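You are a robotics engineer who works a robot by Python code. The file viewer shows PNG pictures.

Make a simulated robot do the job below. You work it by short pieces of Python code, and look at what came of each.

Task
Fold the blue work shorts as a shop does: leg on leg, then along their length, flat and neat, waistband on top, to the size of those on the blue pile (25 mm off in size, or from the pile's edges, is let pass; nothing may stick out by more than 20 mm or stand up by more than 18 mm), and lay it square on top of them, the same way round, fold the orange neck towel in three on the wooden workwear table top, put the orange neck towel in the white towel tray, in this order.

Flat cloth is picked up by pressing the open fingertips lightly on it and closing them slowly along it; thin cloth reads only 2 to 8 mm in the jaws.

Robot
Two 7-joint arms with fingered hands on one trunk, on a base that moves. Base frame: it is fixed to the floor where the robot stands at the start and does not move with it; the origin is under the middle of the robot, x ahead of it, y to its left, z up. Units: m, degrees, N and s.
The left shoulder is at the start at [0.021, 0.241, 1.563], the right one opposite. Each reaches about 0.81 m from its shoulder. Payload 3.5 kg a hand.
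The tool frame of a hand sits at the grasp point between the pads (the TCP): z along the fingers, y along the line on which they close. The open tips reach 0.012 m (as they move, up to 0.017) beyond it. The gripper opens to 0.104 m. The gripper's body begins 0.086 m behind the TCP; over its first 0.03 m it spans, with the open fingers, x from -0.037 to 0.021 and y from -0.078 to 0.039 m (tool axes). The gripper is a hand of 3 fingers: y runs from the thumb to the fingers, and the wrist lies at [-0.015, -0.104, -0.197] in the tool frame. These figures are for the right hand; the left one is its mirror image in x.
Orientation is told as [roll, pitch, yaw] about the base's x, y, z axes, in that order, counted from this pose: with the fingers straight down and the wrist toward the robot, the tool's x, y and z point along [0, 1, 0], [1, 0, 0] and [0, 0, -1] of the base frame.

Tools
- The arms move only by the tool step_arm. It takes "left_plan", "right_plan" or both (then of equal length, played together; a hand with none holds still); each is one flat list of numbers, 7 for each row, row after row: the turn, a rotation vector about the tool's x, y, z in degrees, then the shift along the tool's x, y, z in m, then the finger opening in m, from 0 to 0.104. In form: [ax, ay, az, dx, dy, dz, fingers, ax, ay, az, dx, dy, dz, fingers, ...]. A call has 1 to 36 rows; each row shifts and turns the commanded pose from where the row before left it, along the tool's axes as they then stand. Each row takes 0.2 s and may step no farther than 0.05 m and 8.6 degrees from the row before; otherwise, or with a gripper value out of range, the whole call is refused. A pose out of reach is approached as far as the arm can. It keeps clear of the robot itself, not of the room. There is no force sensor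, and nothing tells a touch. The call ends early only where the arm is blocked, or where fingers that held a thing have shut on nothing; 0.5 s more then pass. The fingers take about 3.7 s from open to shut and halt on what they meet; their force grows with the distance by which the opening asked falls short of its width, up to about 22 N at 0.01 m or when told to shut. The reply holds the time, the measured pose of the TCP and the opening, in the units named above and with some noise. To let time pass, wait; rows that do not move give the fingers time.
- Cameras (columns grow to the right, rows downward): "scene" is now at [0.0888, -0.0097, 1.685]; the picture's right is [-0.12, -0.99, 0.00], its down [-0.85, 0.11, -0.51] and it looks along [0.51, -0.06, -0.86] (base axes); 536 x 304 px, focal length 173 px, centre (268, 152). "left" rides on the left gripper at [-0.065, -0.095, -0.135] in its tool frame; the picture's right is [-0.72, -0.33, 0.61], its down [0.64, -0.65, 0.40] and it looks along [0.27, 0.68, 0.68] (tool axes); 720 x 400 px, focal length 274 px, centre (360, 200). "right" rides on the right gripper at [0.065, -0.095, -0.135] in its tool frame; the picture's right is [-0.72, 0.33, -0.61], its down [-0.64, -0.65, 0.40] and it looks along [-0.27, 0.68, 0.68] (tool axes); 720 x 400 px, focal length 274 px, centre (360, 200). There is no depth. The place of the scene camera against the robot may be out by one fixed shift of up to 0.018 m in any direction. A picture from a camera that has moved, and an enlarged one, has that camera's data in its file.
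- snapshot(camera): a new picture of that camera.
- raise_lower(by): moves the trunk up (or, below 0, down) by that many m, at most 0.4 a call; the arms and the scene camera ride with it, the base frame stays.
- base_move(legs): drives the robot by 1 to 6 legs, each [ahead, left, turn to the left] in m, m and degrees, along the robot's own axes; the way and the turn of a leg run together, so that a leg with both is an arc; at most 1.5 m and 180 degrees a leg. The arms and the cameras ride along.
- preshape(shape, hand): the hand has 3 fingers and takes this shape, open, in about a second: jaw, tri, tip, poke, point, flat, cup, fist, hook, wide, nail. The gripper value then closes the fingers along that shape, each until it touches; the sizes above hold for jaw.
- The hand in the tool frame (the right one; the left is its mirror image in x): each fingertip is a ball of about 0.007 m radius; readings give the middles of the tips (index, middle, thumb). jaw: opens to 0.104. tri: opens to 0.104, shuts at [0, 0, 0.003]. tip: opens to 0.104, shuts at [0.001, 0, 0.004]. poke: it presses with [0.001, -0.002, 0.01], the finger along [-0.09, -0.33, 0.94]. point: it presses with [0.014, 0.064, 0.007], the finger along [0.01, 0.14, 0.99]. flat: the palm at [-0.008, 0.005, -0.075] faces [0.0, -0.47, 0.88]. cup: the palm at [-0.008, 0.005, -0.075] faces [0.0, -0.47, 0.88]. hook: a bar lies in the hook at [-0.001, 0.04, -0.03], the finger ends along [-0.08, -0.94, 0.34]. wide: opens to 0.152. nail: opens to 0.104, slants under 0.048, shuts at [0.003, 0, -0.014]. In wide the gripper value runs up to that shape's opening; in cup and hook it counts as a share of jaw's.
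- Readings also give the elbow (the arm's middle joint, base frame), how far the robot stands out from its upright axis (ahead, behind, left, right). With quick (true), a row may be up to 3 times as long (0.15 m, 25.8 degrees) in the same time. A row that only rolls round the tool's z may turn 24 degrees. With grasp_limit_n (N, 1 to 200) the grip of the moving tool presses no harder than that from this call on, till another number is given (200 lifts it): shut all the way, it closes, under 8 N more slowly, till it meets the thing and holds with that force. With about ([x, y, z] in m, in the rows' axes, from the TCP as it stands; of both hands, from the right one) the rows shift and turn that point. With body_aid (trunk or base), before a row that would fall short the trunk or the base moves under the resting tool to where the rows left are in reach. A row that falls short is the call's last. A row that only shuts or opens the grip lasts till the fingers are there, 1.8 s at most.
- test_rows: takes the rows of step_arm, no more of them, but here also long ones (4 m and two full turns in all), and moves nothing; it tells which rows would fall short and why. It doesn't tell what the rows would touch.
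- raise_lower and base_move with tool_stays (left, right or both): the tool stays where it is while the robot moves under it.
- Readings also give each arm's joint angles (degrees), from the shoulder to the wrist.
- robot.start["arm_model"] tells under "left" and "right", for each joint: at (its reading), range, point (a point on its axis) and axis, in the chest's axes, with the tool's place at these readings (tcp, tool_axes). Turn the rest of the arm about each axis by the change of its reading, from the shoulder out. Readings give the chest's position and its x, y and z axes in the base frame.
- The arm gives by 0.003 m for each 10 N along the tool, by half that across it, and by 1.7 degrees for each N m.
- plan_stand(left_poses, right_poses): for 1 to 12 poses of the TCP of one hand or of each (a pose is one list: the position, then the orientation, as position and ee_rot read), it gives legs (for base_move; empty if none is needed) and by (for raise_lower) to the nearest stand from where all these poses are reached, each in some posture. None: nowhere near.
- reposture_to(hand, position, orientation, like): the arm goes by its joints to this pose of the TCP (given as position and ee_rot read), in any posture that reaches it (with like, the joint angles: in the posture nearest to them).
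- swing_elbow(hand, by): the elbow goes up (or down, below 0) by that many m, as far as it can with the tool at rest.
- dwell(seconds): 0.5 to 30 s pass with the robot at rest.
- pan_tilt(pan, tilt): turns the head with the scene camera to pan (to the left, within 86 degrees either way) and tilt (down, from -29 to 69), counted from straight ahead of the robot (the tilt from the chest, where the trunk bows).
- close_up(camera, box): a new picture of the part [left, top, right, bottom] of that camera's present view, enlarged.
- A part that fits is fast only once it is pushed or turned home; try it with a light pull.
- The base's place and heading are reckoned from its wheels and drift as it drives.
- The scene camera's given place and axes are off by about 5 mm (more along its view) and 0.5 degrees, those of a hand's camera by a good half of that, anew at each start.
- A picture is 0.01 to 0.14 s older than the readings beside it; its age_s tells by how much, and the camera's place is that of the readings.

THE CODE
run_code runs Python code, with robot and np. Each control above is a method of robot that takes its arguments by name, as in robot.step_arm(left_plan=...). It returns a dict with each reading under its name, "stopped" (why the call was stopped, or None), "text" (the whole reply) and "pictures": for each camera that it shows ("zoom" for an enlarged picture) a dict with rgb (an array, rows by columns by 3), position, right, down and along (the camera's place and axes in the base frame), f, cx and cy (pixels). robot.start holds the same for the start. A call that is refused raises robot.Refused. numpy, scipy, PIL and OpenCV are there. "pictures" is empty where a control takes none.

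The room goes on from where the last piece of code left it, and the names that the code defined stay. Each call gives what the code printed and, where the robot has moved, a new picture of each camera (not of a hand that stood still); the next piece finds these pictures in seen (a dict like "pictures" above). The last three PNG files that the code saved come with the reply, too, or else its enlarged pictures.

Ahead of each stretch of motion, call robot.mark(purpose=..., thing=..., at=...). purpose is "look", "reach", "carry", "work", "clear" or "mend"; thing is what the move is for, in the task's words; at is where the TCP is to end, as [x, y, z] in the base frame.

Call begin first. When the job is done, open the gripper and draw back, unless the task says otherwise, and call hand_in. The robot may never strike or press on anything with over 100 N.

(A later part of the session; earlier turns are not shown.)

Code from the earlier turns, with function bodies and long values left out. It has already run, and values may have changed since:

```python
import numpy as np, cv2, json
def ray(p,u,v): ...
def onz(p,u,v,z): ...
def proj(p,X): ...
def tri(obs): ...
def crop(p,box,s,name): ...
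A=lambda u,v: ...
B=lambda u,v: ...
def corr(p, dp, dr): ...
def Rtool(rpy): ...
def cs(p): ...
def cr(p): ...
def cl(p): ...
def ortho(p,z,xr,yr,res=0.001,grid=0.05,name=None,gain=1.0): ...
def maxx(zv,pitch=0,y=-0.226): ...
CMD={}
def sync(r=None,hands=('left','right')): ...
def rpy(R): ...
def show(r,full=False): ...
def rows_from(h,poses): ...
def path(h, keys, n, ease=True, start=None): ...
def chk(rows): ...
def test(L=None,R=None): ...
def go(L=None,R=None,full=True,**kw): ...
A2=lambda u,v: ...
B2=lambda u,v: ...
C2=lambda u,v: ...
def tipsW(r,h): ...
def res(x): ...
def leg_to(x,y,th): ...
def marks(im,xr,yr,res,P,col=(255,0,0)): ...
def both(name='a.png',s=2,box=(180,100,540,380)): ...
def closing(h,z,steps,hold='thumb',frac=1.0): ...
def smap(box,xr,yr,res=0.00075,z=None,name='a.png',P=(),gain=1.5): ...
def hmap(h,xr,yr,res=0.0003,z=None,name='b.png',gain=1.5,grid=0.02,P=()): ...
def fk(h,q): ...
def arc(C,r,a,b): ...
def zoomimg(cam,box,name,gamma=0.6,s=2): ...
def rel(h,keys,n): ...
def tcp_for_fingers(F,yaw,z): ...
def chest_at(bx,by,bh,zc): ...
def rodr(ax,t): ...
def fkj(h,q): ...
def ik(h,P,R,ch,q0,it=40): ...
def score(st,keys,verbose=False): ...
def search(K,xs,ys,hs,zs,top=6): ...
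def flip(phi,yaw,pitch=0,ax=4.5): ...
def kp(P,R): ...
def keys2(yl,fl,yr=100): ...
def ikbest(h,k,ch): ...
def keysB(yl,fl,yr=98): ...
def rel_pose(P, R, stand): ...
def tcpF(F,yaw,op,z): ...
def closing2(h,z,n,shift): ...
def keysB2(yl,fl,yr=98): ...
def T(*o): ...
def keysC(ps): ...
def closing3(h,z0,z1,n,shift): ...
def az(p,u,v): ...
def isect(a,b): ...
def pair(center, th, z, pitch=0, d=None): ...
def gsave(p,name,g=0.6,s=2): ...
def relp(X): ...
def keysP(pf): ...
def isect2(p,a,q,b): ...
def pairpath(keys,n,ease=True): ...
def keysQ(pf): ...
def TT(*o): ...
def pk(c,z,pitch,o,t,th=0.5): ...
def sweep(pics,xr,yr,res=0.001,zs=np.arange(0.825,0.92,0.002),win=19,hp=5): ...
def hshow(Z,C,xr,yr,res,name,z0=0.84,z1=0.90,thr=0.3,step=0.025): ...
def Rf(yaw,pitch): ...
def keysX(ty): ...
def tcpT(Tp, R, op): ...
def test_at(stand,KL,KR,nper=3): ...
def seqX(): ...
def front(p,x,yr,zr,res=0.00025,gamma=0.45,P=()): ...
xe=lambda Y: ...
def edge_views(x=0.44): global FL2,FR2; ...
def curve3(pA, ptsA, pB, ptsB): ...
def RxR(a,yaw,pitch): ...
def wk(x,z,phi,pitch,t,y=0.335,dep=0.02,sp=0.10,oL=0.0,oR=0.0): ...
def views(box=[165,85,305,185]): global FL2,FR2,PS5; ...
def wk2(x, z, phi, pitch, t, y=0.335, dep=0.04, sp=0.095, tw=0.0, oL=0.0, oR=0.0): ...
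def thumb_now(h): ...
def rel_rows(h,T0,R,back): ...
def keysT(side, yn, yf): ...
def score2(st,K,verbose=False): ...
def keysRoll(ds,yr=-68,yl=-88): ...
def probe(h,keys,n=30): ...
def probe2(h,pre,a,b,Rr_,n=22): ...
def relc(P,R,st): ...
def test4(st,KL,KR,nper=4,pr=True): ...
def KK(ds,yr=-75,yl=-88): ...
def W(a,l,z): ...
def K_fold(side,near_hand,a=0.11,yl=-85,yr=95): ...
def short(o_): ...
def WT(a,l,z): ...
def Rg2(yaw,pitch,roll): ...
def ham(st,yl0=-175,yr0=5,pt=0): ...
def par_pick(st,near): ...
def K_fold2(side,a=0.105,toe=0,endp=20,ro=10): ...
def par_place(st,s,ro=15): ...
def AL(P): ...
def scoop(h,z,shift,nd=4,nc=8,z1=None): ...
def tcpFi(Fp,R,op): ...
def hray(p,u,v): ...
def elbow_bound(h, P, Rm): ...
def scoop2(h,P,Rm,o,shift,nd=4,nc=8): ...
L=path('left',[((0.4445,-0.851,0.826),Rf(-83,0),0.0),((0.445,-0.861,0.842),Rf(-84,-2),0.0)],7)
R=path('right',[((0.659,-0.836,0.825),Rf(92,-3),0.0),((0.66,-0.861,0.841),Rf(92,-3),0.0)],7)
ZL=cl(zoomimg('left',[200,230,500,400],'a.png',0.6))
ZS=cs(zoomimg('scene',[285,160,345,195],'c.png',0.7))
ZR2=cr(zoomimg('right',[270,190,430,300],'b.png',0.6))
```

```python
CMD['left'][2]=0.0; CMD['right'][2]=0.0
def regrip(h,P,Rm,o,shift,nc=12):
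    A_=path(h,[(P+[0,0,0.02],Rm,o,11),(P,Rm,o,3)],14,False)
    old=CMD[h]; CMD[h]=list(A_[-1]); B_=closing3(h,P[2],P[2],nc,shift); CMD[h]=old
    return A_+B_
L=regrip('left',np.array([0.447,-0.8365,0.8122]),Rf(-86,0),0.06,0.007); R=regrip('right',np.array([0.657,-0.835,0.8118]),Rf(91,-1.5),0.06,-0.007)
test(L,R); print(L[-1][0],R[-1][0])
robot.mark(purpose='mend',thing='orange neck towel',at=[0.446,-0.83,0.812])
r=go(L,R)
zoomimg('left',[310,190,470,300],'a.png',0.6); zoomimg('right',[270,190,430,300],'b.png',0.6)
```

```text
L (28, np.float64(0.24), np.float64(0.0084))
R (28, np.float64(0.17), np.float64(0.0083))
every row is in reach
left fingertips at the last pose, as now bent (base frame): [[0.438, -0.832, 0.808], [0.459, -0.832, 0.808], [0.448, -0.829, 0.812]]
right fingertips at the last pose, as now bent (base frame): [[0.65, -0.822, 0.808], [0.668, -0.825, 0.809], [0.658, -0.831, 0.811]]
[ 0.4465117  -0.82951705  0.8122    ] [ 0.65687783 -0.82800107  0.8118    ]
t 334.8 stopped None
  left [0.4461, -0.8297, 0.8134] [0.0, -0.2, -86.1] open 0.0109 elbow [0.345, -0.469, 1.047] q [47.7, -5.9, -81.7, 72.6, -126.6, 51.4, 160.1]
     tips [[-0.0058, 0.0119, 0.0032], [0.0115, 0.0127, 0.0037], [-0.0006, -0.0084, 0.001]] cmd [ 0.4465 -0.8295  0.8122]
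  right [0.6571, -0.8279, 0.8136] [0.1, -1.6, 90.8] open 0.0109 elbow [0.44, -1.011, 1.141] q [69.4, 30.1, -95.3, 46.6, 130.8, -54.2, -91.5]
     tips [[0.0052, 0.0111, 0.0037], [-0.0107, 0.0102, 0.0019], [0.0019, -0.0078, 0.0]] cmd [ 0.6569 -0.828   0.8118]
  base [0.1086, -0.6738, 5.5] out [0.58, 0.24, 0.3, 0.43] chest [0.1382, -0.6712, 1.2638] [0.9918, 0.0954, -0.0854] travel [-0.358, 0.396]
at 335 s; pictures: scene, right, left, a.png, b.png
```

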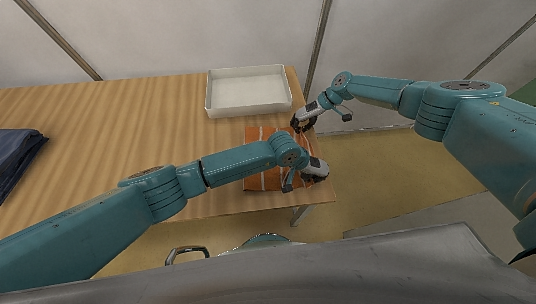

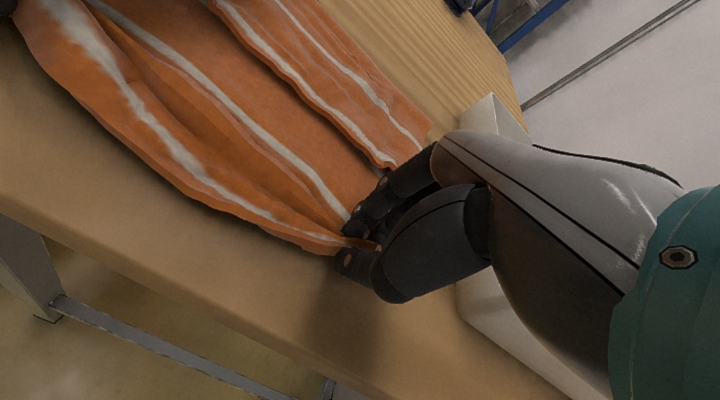

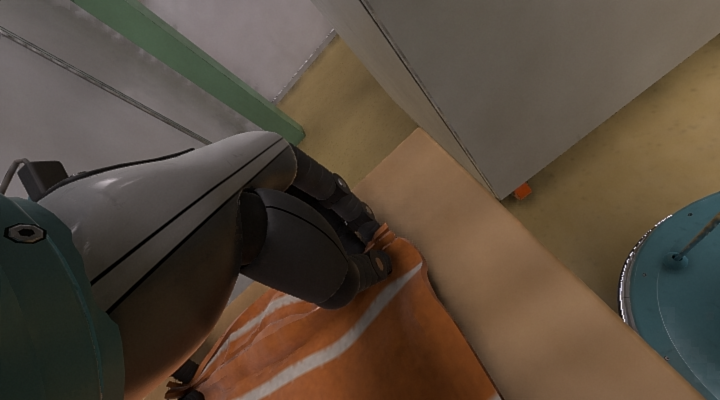

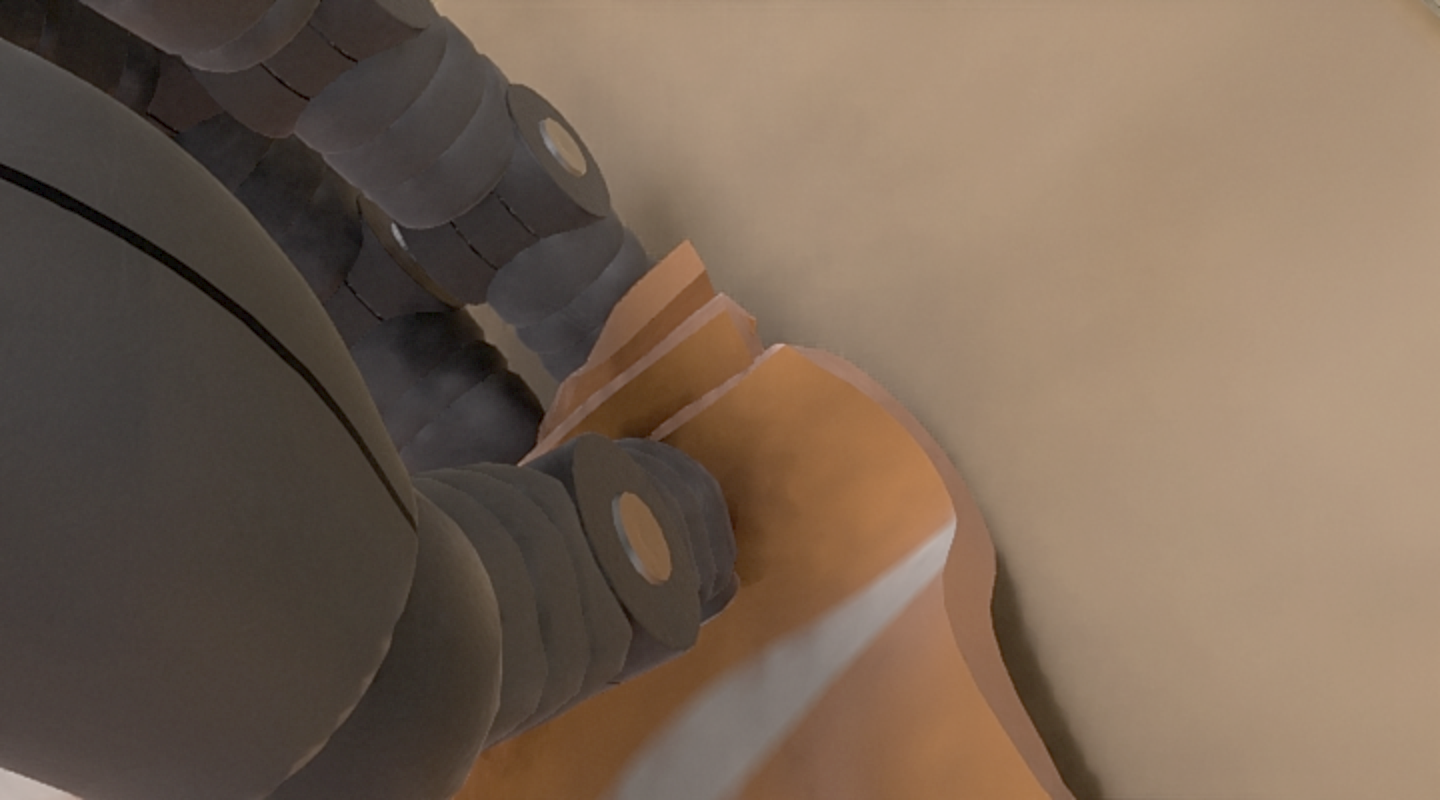

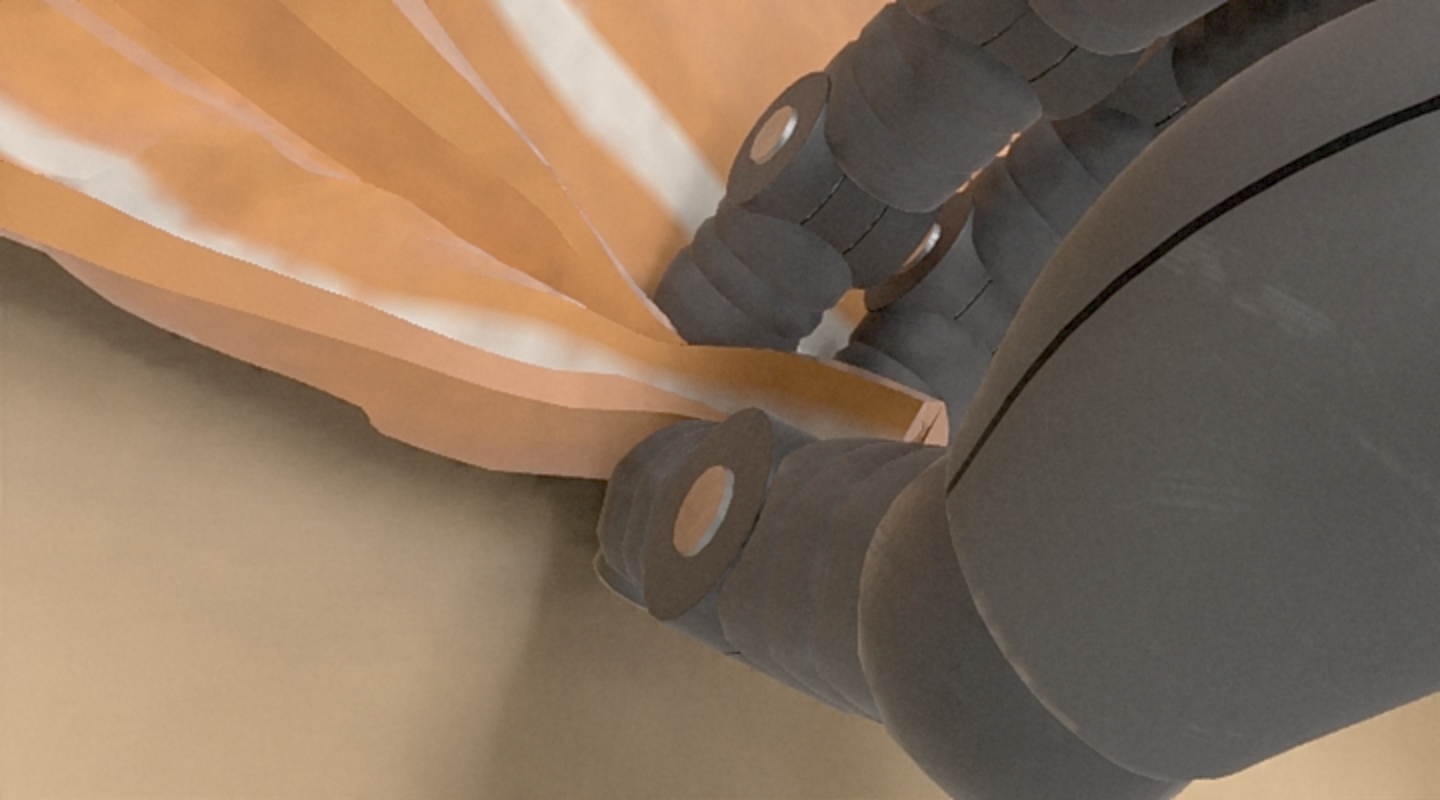

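```python
L=path('left',[((0.4465,-0.824,0.832),Rf(-86,-2),0.0),((0.446,-0.79,0.868),Rf(-87,-9),0.0),((0.446,-0.745,0.884),Rf(-88,-14),0.0)],11)
R=path('right',[((0.657,-0.823,0.832),Rf(91,-1),0.0),((0.658,-0.788,0.866),Rf(91,1),0.0),((0.659,-0.742,0.881),Rg2(90,3,-2),0.0)],11)
test(L,R)
robot.mark(purpose='work',thing='orange neck towel',at=[0.445,-0.66,0.83])
r=go(L,R)
pz=smap([175,110,335,215],(0.33,0.75),(-0.92,-0.50),0.0005,0.808,'c.png',gain=1.2)
```

```text
L (11, np.float64(2.01), np.float64(0.0145))
R (11, np.float64(0.78), np.float64(0.0146))
every row is in reach
left fingertips at the last pose, as now bent (base frame): [[0.44, -0.757, 0.884], [0.458, -0.757, 0.883], [0.445, -0.737, 0.881]]
right fingertips at the last pose, as now bent (base frame): [[0.653, -0.731, 0.877], [0.67, -0.732, 0.879], [0.657, -0.75, 0.881]]
t 337.6 stopped None
  left [0.4456, -0.7446, 0.8838] [-0.1, -13.9, -87.7] open 0.0098 elbow [0.336, -0.342, 1.052] q [48.2, 18.3, -75.9, 99.9, -113.3, 46.2, 153.5]
     tips [[-0.005, 0.0116, 0.0047], [0.0099, 0.012, 0.004], [-0.0003, -0.0069, 0.001]] cmd [ 0.446 -0.745  0.884]
  right [0.6589, -0.7422, 0.8818] [-2.2, 3.2, 89.8] open 0.01 elbow [0.465, -0.995, 1.196] q [82.9, 27.1, -105.4, 64.7, 120.8, -44.8, -64.4]
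     tips [[0.0052, 0.0111, 0.0037], [-0.0107, 0.0102, 0.0019], [0.0019, -0.0078, 0.0]] cmd [ 0.659 -0.742  0.881]
  base [0.1086, -0.6738, 5.5] out [0.59, 0.24, 0.37, 0.43] chest [0.1388, -0.6712, 1.2634] [0.9917, 0.0954, -0.086] travel [-0.358, 0.396]
at 338 s; pictures: scene, right, left, c.png
```

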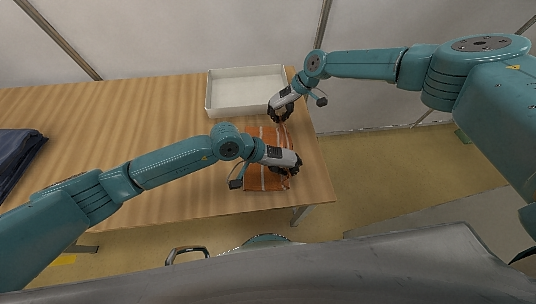

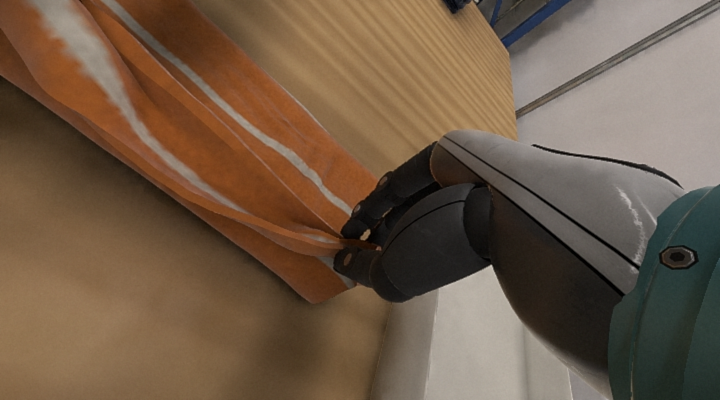

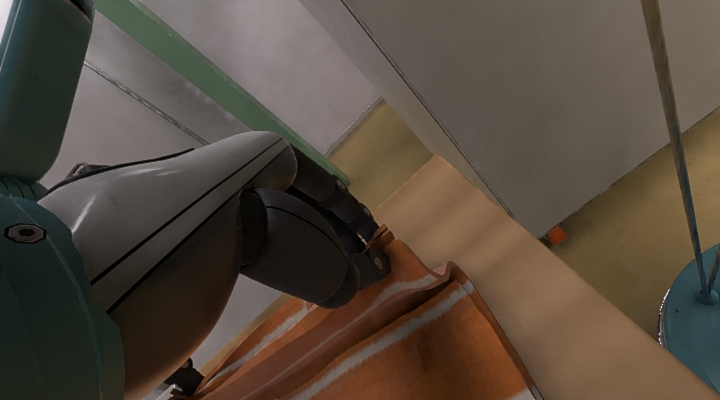

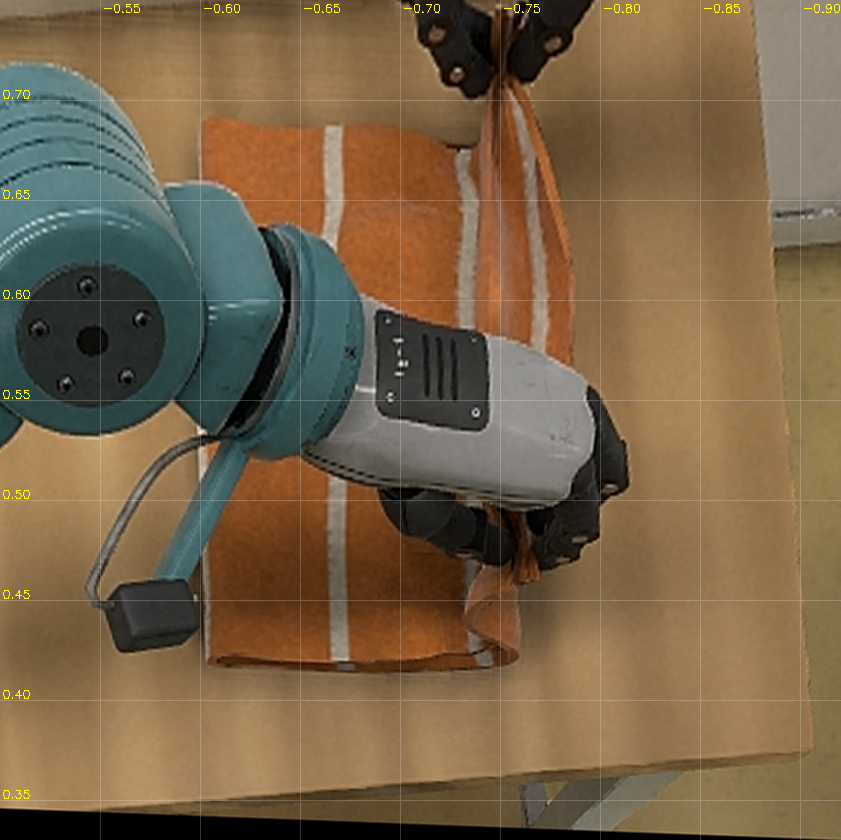

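```python
PLe=np.array([0.446,-0.682,0.828]); PRe=np.array([0.660,-0.680,0.828])
L=path('left',[((0.446,-0.708,0.859),Rf(-89,-11),0.0),(PLe,Rf(-90,-7),0.0)],8)
R=path('right',[((0.6595,-0.706,0.857),Rg2(90,1,-2),0.0),(PRe,Rg2(89,-1,-3),0.0)],8)
L+=path('left',[(PLe+[0,0.009,0.001],Rf(-90,-2),0.03)],6,False,start=L[-1])
R+=path('right',[(PRe+[0,0.009,0.001],Rg2(89,-3,-4),0.03)],6,False,start=R[-1])
test(L,R)
r=go(L,R)
pz=smap([175,110,335,215],(0.33,0.75),(-0.92,-0.50),0.0005,0.812,'c.png',gain=1.2)
```

```text
L (14, np.float64(1.34), np.float64(0.0135))
R (14, np.float64(0.77), np.float64(0.0131))
every row is in reach
left fingertips at the last pose, as now bent (base frame): [[0.441, -0.685, 0.825], [0.457, -0.685, 0.825], [0.446, -0.666, 0.827]]
right fingertips at the last pose, as now bent (base frame): [[0.655, -0.66, 0.826], [0.672, -0.661, 0.828], [0.658, -0.679, 0.827]]
t 340.8 stopped None
  left [0.4459, -0.6729, 0.8287] [0.0, -2.4, -89.8] open 0.0275 elbow [0.331, -0.315, 1.061] q [49.6, 23.7, -80.3, 97.8, -113.1, 50.4, 149.3]
     tips [[-0.0063, 0.022, 0.0033], [0.0102, 0.0212, 0.0041], [0.0007, -0.0218, 0.0034]] cmd [ 0.446 -0.673  0.829]
  right [0.6604, -0.671, 0.8285] [-3.8, -2.9, 88.9] open 0.0295 elbow [0.46, -0.936, 1.146] q [73.0, 15.6, -100.6, 50.0, 124.9, -39.3, -73.7]
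     tips [[0.007, 0.0209, 0.0035], [-0.0114, 0.0218, 0.0038], [-0.0006, -0.0219, 0.0032]] cmd [ 0.66  -0.671  0.829]
  base [0.1086, -0.6738, 5.5] out [0.59, 0.24, 0.4, 0.36] chest [0.1387, -0.6712, 1.2638] [0.9917, 0.0954, -0.0858] travel [-0.358, 0.396]
at 341 s; pictures: scene, right, left, c.png
```

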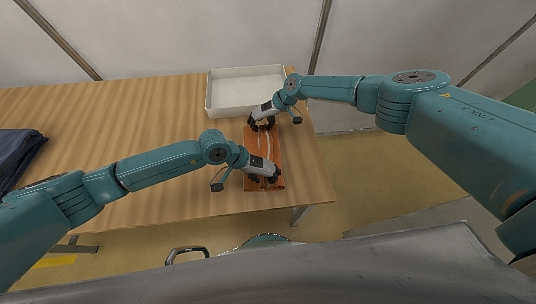

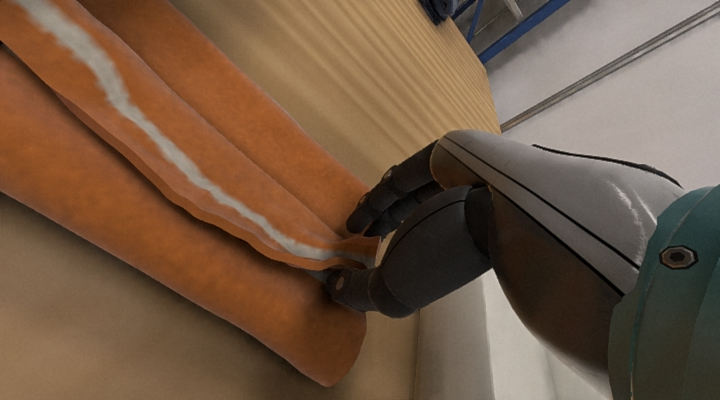

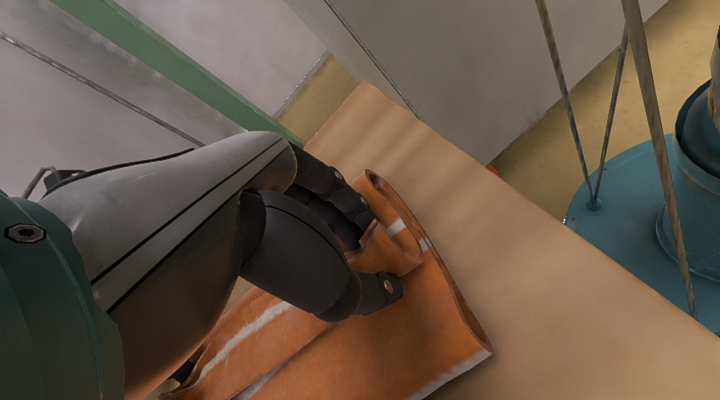

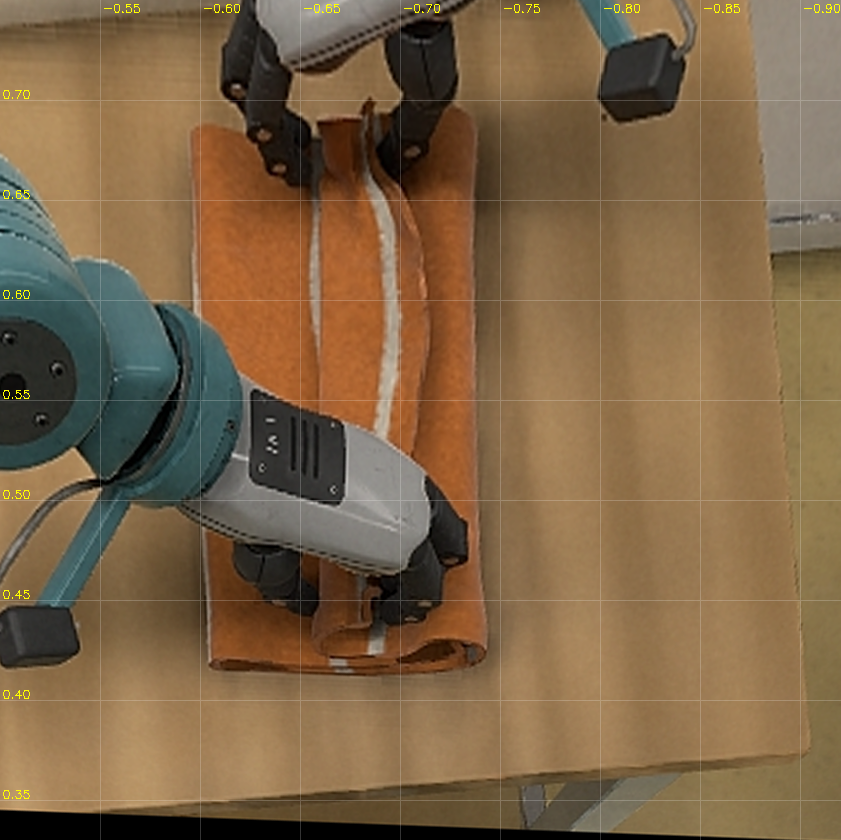

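```python
ZL=cl(zoomimg('left',[290,160,510,300],'a.png',0.55)); ZR=cr(zoomimg('right',[230,190,430,320],'b.png',0.55)); ZS=cs(zoomimg('scene',[225,110,305,200],'c.png',0.7))
print(tipsW(r,'left').round(4),tipsW(r,'right').round(4))
```

```text
[[ 0.4397 -0.695   0.8263]
 [ 0.4562 -0.6942  0.8255]
 [ 0.4465 -0.6513  0.8244]] [[ 0.6541 -0.6498  0.8256]
 [ 0.6724 -0.6493  0.8266]
 [ 0.6608 -0.6927  0.8242]]
at 341 s; pictures: a.png, b.png, c.png
```

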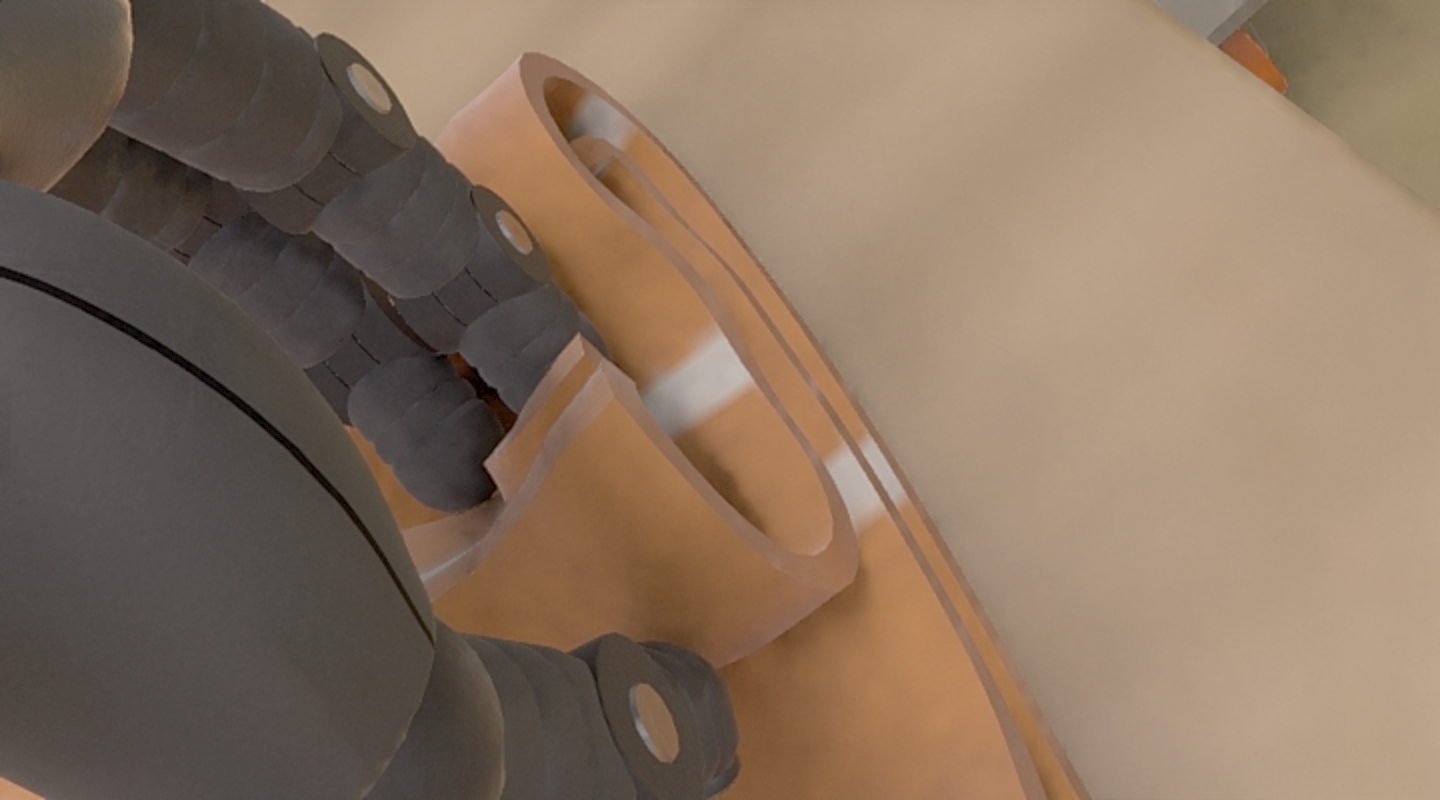

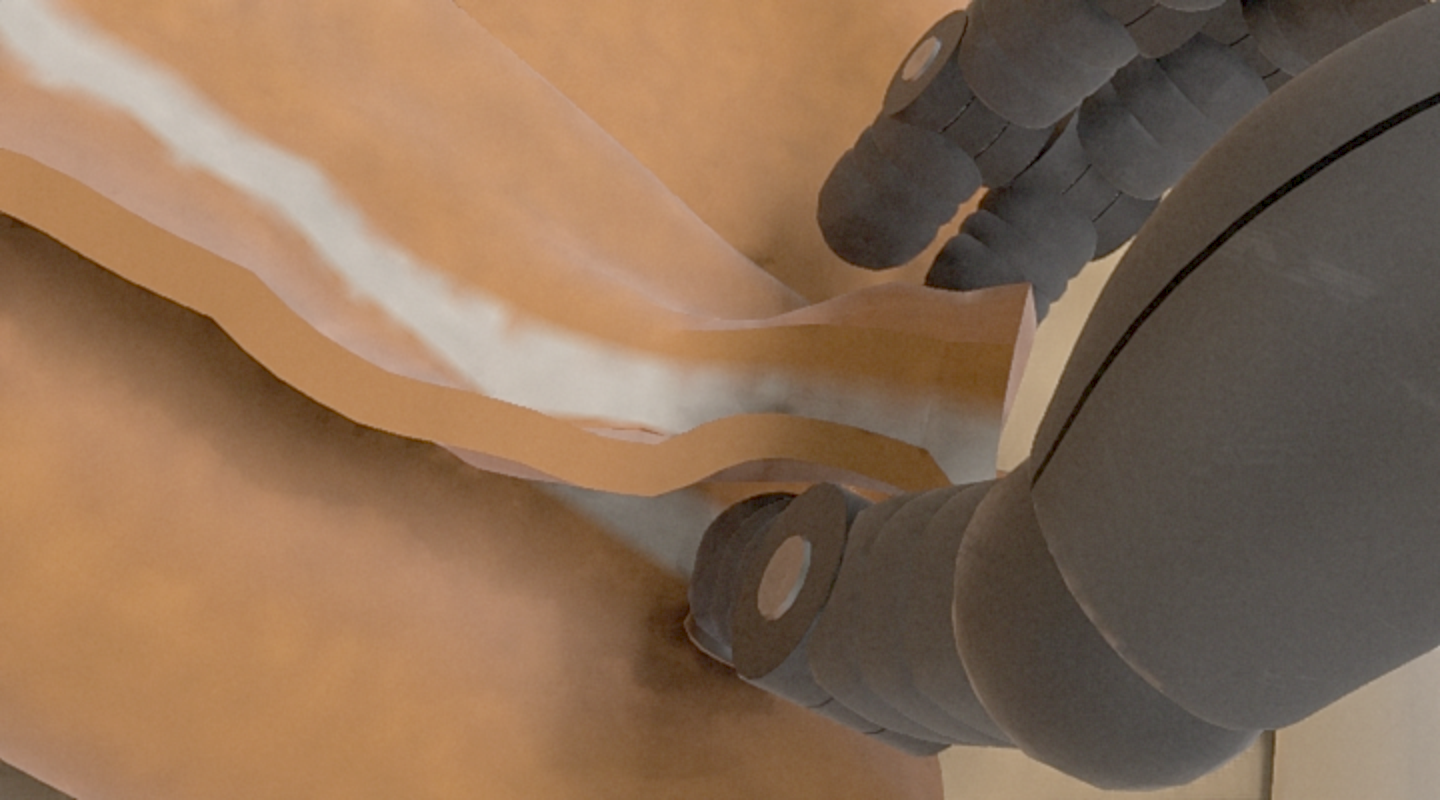

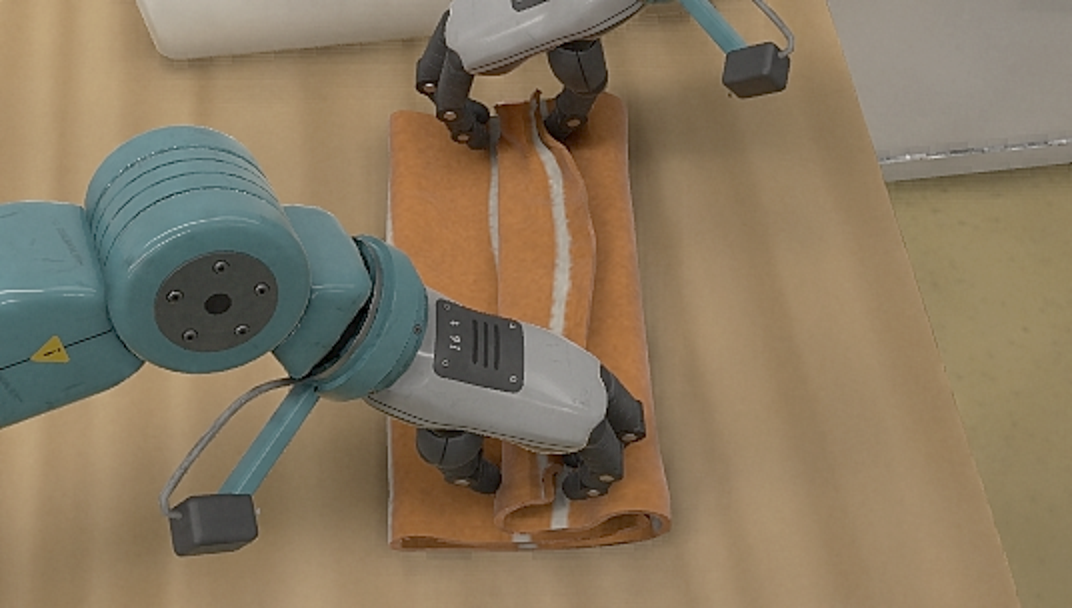

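```python
def kF(F,Rm,o): return (tcpFi(F,Rm,o),Rm,o)
def kT(Tp,Rm,o): return (tcpT(Tp,Rm,o),Rm,o)
L=path('left',[kF((0.460,-0.673,0.829),Rf(-90,7),0.04),kF((0.481,-0.645,0.832),Rf(-90,15),0.05),kF((0.486,-0.613,0.830),Rf(-90,17),0.05),kF((0.486,-0.597,0.845),Rf(-90,15),0.05)],16)
R=path('right',[kT((0.648,-0.670,0.829),Rg2(89,-11,-3),0.04),kT((0.626,-0.642,0.832),Rg2(89,-19,-2),0.05),kT((0.621,-0.608,0.829),Rg2(89,-21,-2),0.05),kT((0.621,-0.592,0.845),Rg2(89,-21,-2),0.05)],16)
test(L,R)
```

```text
L (16, np.float64(2.15), np.float64(0.0116))
R (16, np.float64(2.12), np.float64(0.012))
every row is in reach
left fingertips at the last pose, as now bent (base frame): [[0.48, -0.587, 0.847], [0.497, -0.587, 0.847], [0.487, -0.545, 0.859]]
right fingertips at the last pose, as now bent (base frame): [[0.616, -0.54, 0.863], [0.633, -0.54, 0.864], [0.622, -0.582, 0.848]]
at 341 s; pictures: scene
```

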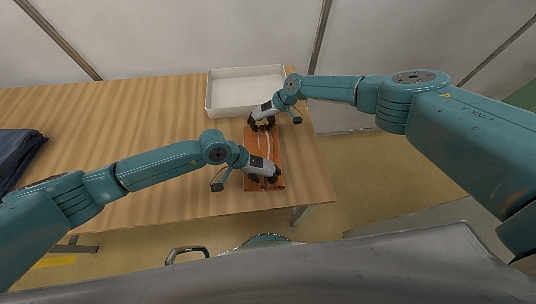

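```python
robot.mark(purpose='work',thing='orange neck towel',at=[round(float(v),3) for v in L[-1][0]])
r=go(L,R)
pz=smap([175,110,335,215],(0.33,0.75),(-0.85,-0.45),0.0005,0.812,'c.png',gain=1.2)
```

```text
t 344.6 stopped None
  left [0.4859, -0.5668, 0.8565] [-0.1, 15.2, -89.8] open 0.0484 elbow [0.35, -0.284, 1.106] q [59.5, 29.7, -80.2, 99.1, -110.5, 67.3, 149.9]
     tips [[-0.0059, 0.0318, 0.0045], [0.0104, 0.0323, 0.0039], [-0.0002, -0.0315, 0.0039]] cmd [ 0.486  -0.5671  0.8571]
  right [0.6216, -0.5618, 0.8596] [-2.2, -20.8, 89.6] open 0.0492 elbow [0.447, -0.913, 1.116] q [65.9, 11.1, -89.7, 53.1, 132.4, -34.2, -82.1]
     tips [[0.006, 0.0317, 0.0041], [-0.0116, 0.0318, 0.0035], [0.0003, -0.032, 0.0028]] cmd [ 0.621  -0.5623  0.8596]
  base [0.1086, -0.6738, 5.5] out [0.56, 0.24, 0.43, 0.34] chest [0.1386, -0.6713, 1.264] [0.9917, 0.0954, -0.0857] travel [-0.358, 0.396]
at 345 s; pictures: scene, right, left, c.png
```

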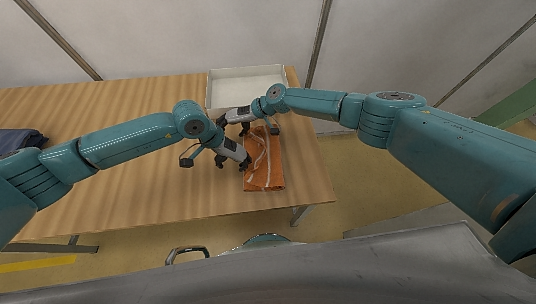

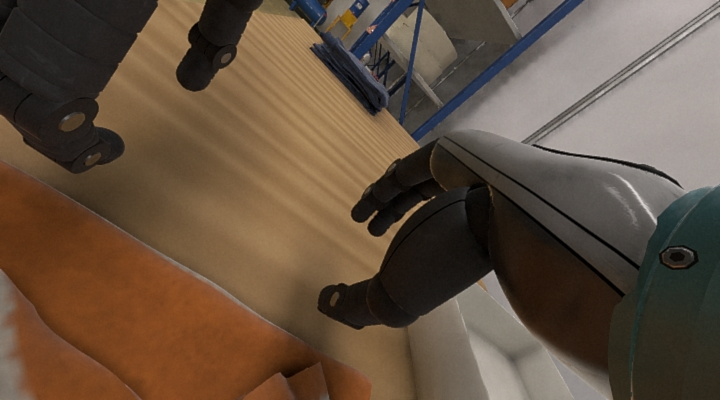

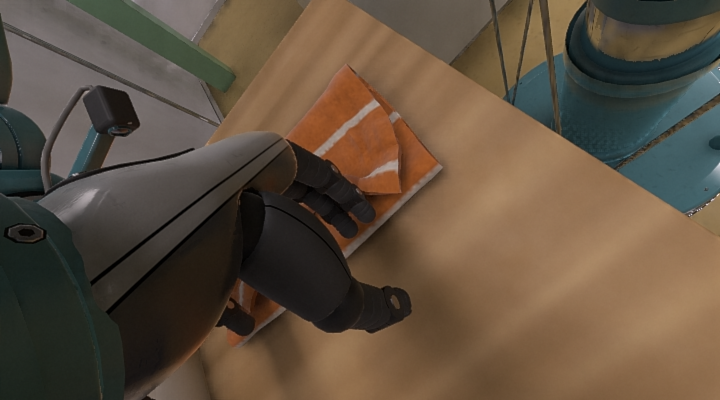

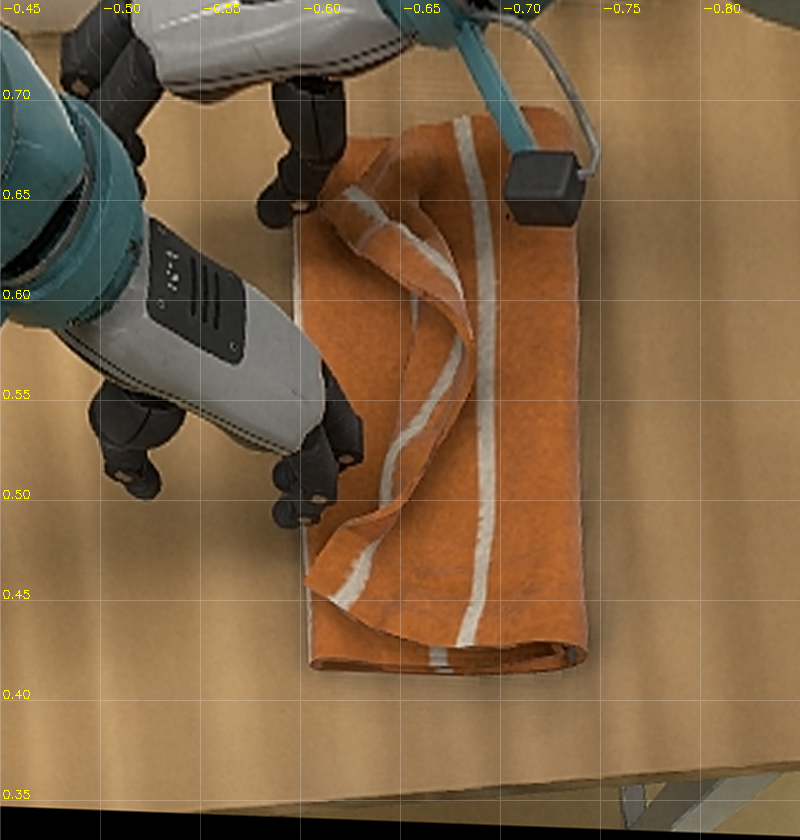

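```python
pz=cs(smap([228,112,296,196],(0.39,0.72),(-0.77,-0.56),0.0004,0.815,'a.png',gain=1.25))
hmap('left',(0.39,0.56),(-0.77,-0.56),0.0003,0.815,'b.png',1.4)
ZR=cr(zoomimg('right',[100,250,420,400],'c.png',0.55))
```

```text
at 345 s; pictures: a.png, b.png, c.png
```

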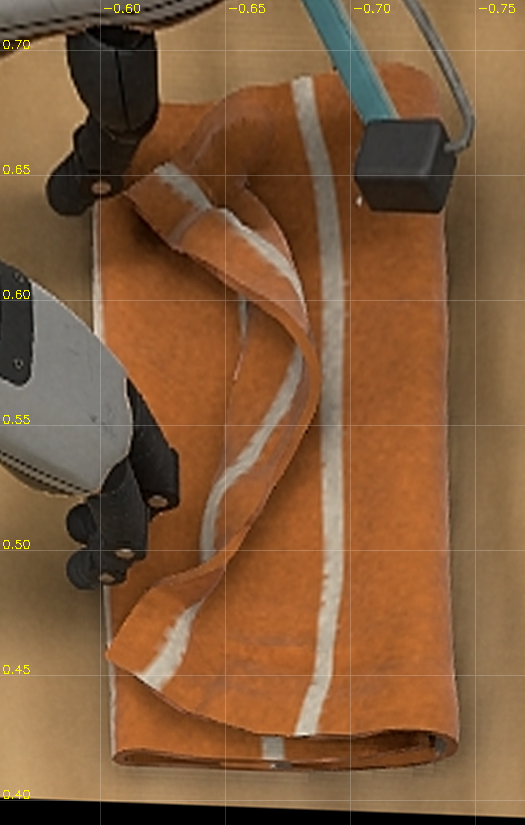

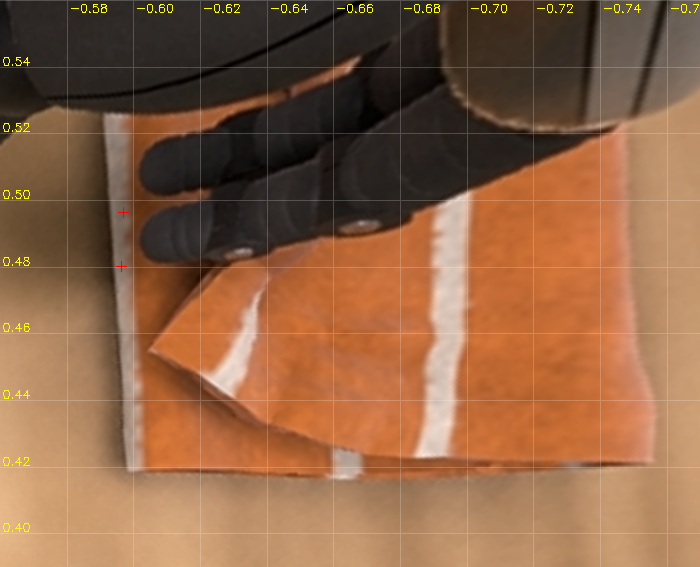

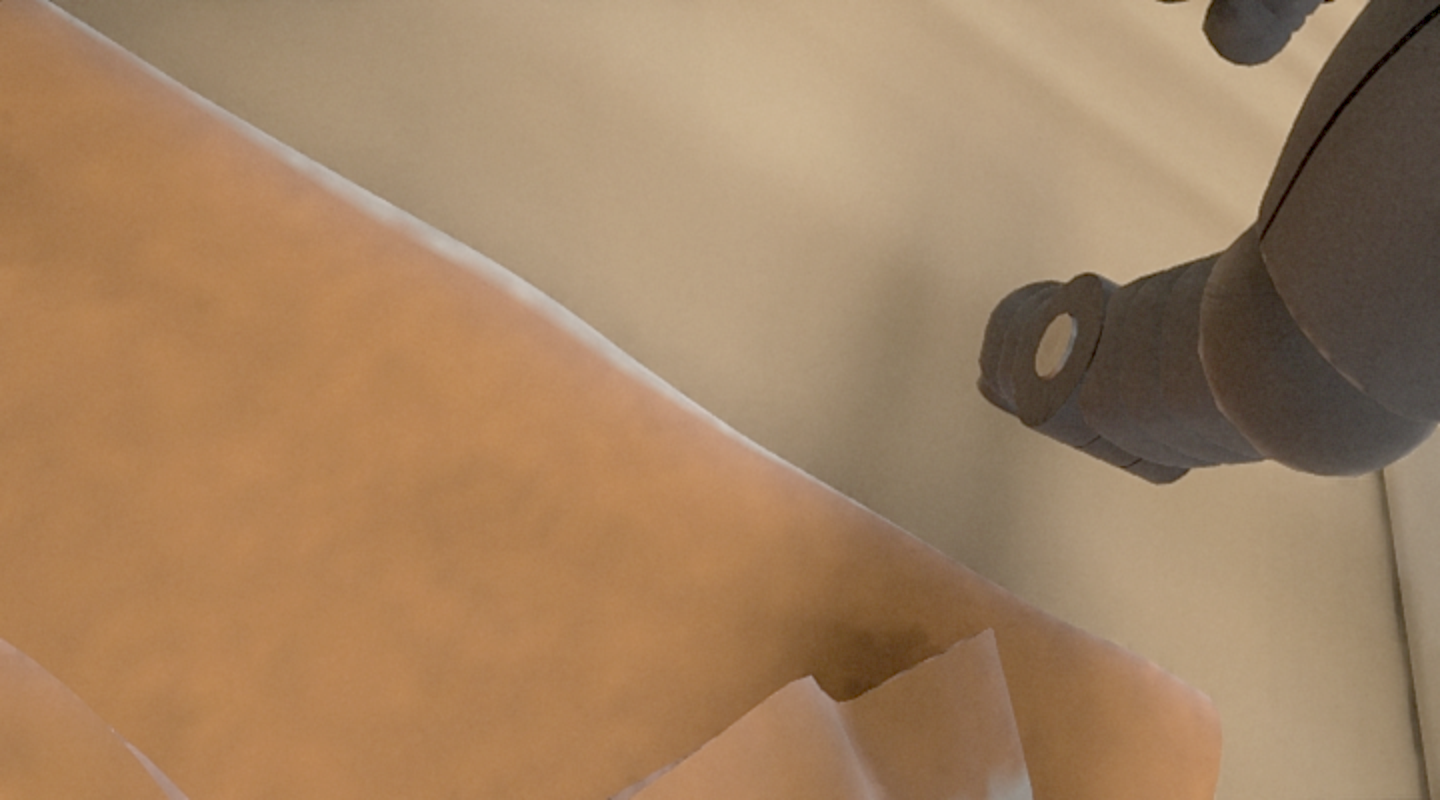

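```python
o_=0.05
RA=Rf(-110,13); RB=Rf(-92,13); RT=Rg2(89,-20,0)
L=path('left',[kF((0.468,-0.620,0.843),Rf(-104,14),o_),kF((0.4605,-0.628,0.8165),RA,o_)],8)
R=path('right',[kT((0.632,-0.617,0.845),RT,o_),kT((0.636,-0.625,0.8165),RT,o_)],8)
L+=path('left',[kF((0.437,-0.619,0.8165),RB,o_)],9,start=L[-1]); R+=path('right',[kT((0.668,-0.613,0.8165),RT,o_)],9,start=R[-1])
L+=path('left',[kF((0.435,-0.617,0.845),RB,o_)],4,start=L[-1]); R+=path('right',[kT((0.670,-0.612,0.845),RT,o_)],4,start=R[-1])
test(L,R)
```

```text
L (21, np.float64(3.25), np.float64(0.0129))
R (21, np.float64(0.68), np.float64(0.0091))
right hand would fall short: row 14, 15, 16 (row 14: the arm is stretched; short by 0.004 m and 0.0 degrees; another posture of the arm reaches the last pose; with body_aid the robot looks for a place from which the rows are in reach)
left fingertips at the last pose, as now bent (base frame): [[0.429, -0.616, 0.844], [0.446, -0.617, 0.844], [0.437, -0.554, 0.86]]
right fingertips at the last pose, as now bent (base frame): [[0.665, -0.55, 0.866], [0.682, -0.551, 0.866], [0.67, -0.611, 0.845]]
at 345 s; pictures: scene
```

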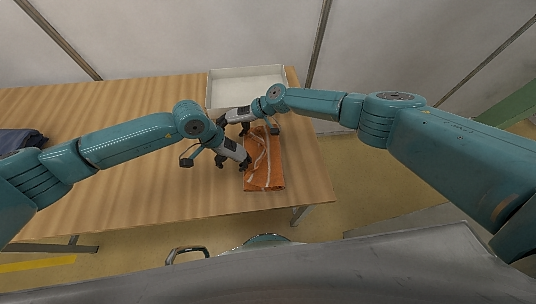

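```python
RT0=Rg2(84,-21,-4); RT=Rg2(78,-22,-7)
R=path('right',[kT((0.632,-0.617,0.845),Rg2(86,-21,-3),o_),kT((0.636,-0.625,0.8165),RT0,o_)],8)
R+=path('right',[kT((0.668,-0.613,0.8165),RT,o_)],9,start=R[-1])
R+=path('right',[kT((0.670,-0.612,0.845),RT,o_)],4,start=R[-1])
def ok(L=None,R=None):
    kw={}
    if L: kw['left_plan']=rows_from('left',L)
    if R: kw['right_plan']=rows_from('right',R)
    t=robot.test_rows(**kw)['text']; print(t); return t.startswith('every row')
if ok(L,R):
    robot.mark(purpose='mend',thing='orange neck towel',at=[round(float(v),3) for v in L[-1][0]])
    r=go(L,R)
    pz=cs(smap([228,112,296,196],(0.39,0.72),(-0.77,-0.56),0.0004,0.813,'a.png',gain=1.25))
```

```text
every row is in reach
left fingertips at the last pose, as now bent (base frame): [[0.429, -0.616, 0.844], [0.446, -0.617, 0.844], [0.437, -0.554, 0.86]]
right fingertips at the last pose, as now bent (base frame): [[0.675, -0.551, 0.867], [0.691, -0.554, 0.869], [0.671, -0.611, 0.845]]
t 349.3 stopped None
  left [0.4361, -0.586, 0.8556] [0.0, 12.9, -91.8] open 0.0502 elbow [0.336, -0.276, 1.095] q [56.1, 31.7, -81.7, 109.1, -115.5, 66.2, 156.0]
     tips [[-0.0059, 0.0318, 0.0045], [0.0104, 0.0323, 0.0039], [-0.0004, -0.0327, 0.0037]] cmd [ 0.4361 -0.5867  0.8561]
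  right [0.6747, -0.5824, 0.86] [-7.6, -21.6, 80.9] open 0.0503 elbow [0.446, -0.921, 1.115] q [65.4, 12.6, -88.3, 51.8, 130.9, -24.9, -81.2]
     tips [[0.006, 0.0317, 0.0041], [-0.0116, 0.0318, 0.0035], [-0.001, -0.0328, 0.0034]] cmd [ 0.6743 -0.5828  0.86  ]
  base [0.1086, -0.6738, 5.5] out [0.6, 0.24, 0.44, 0.34] chest [0.1386, -0.6712, 1.2641] [0.9918, 0.0954, -0.0856] travel [-0.358, 0.396]
at 349 s; pictures: scene, right, left, a.png
```

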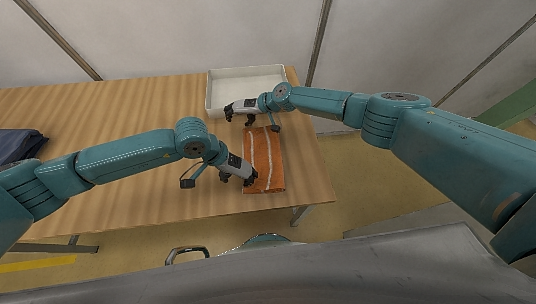

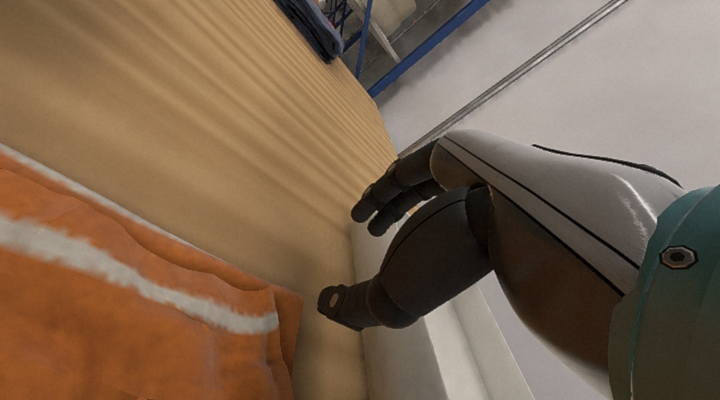

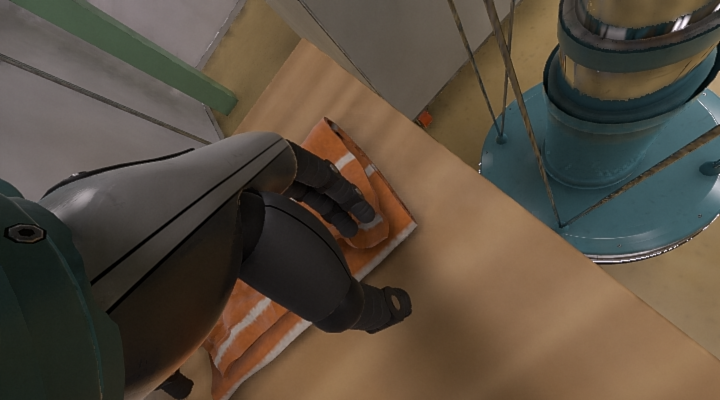

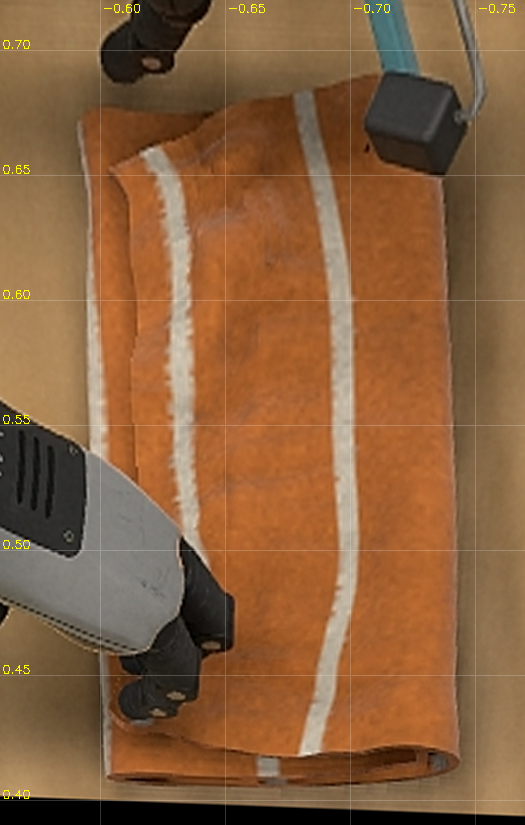

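```python
hmap('left',(0.39,0.56),(-0.77,-0.56),0.0003,0.813,'a.png',1.4)
hmap('right',(0.54,0.72),(-0.72,-0.56),0.0003,0.813,'b.png',1.4)
ZR=cr(zoomimg('right',[60,200,360,400],'c.png',0.55))
```

```text
at 349 s; pictures: a.png, b.png, c.png
```

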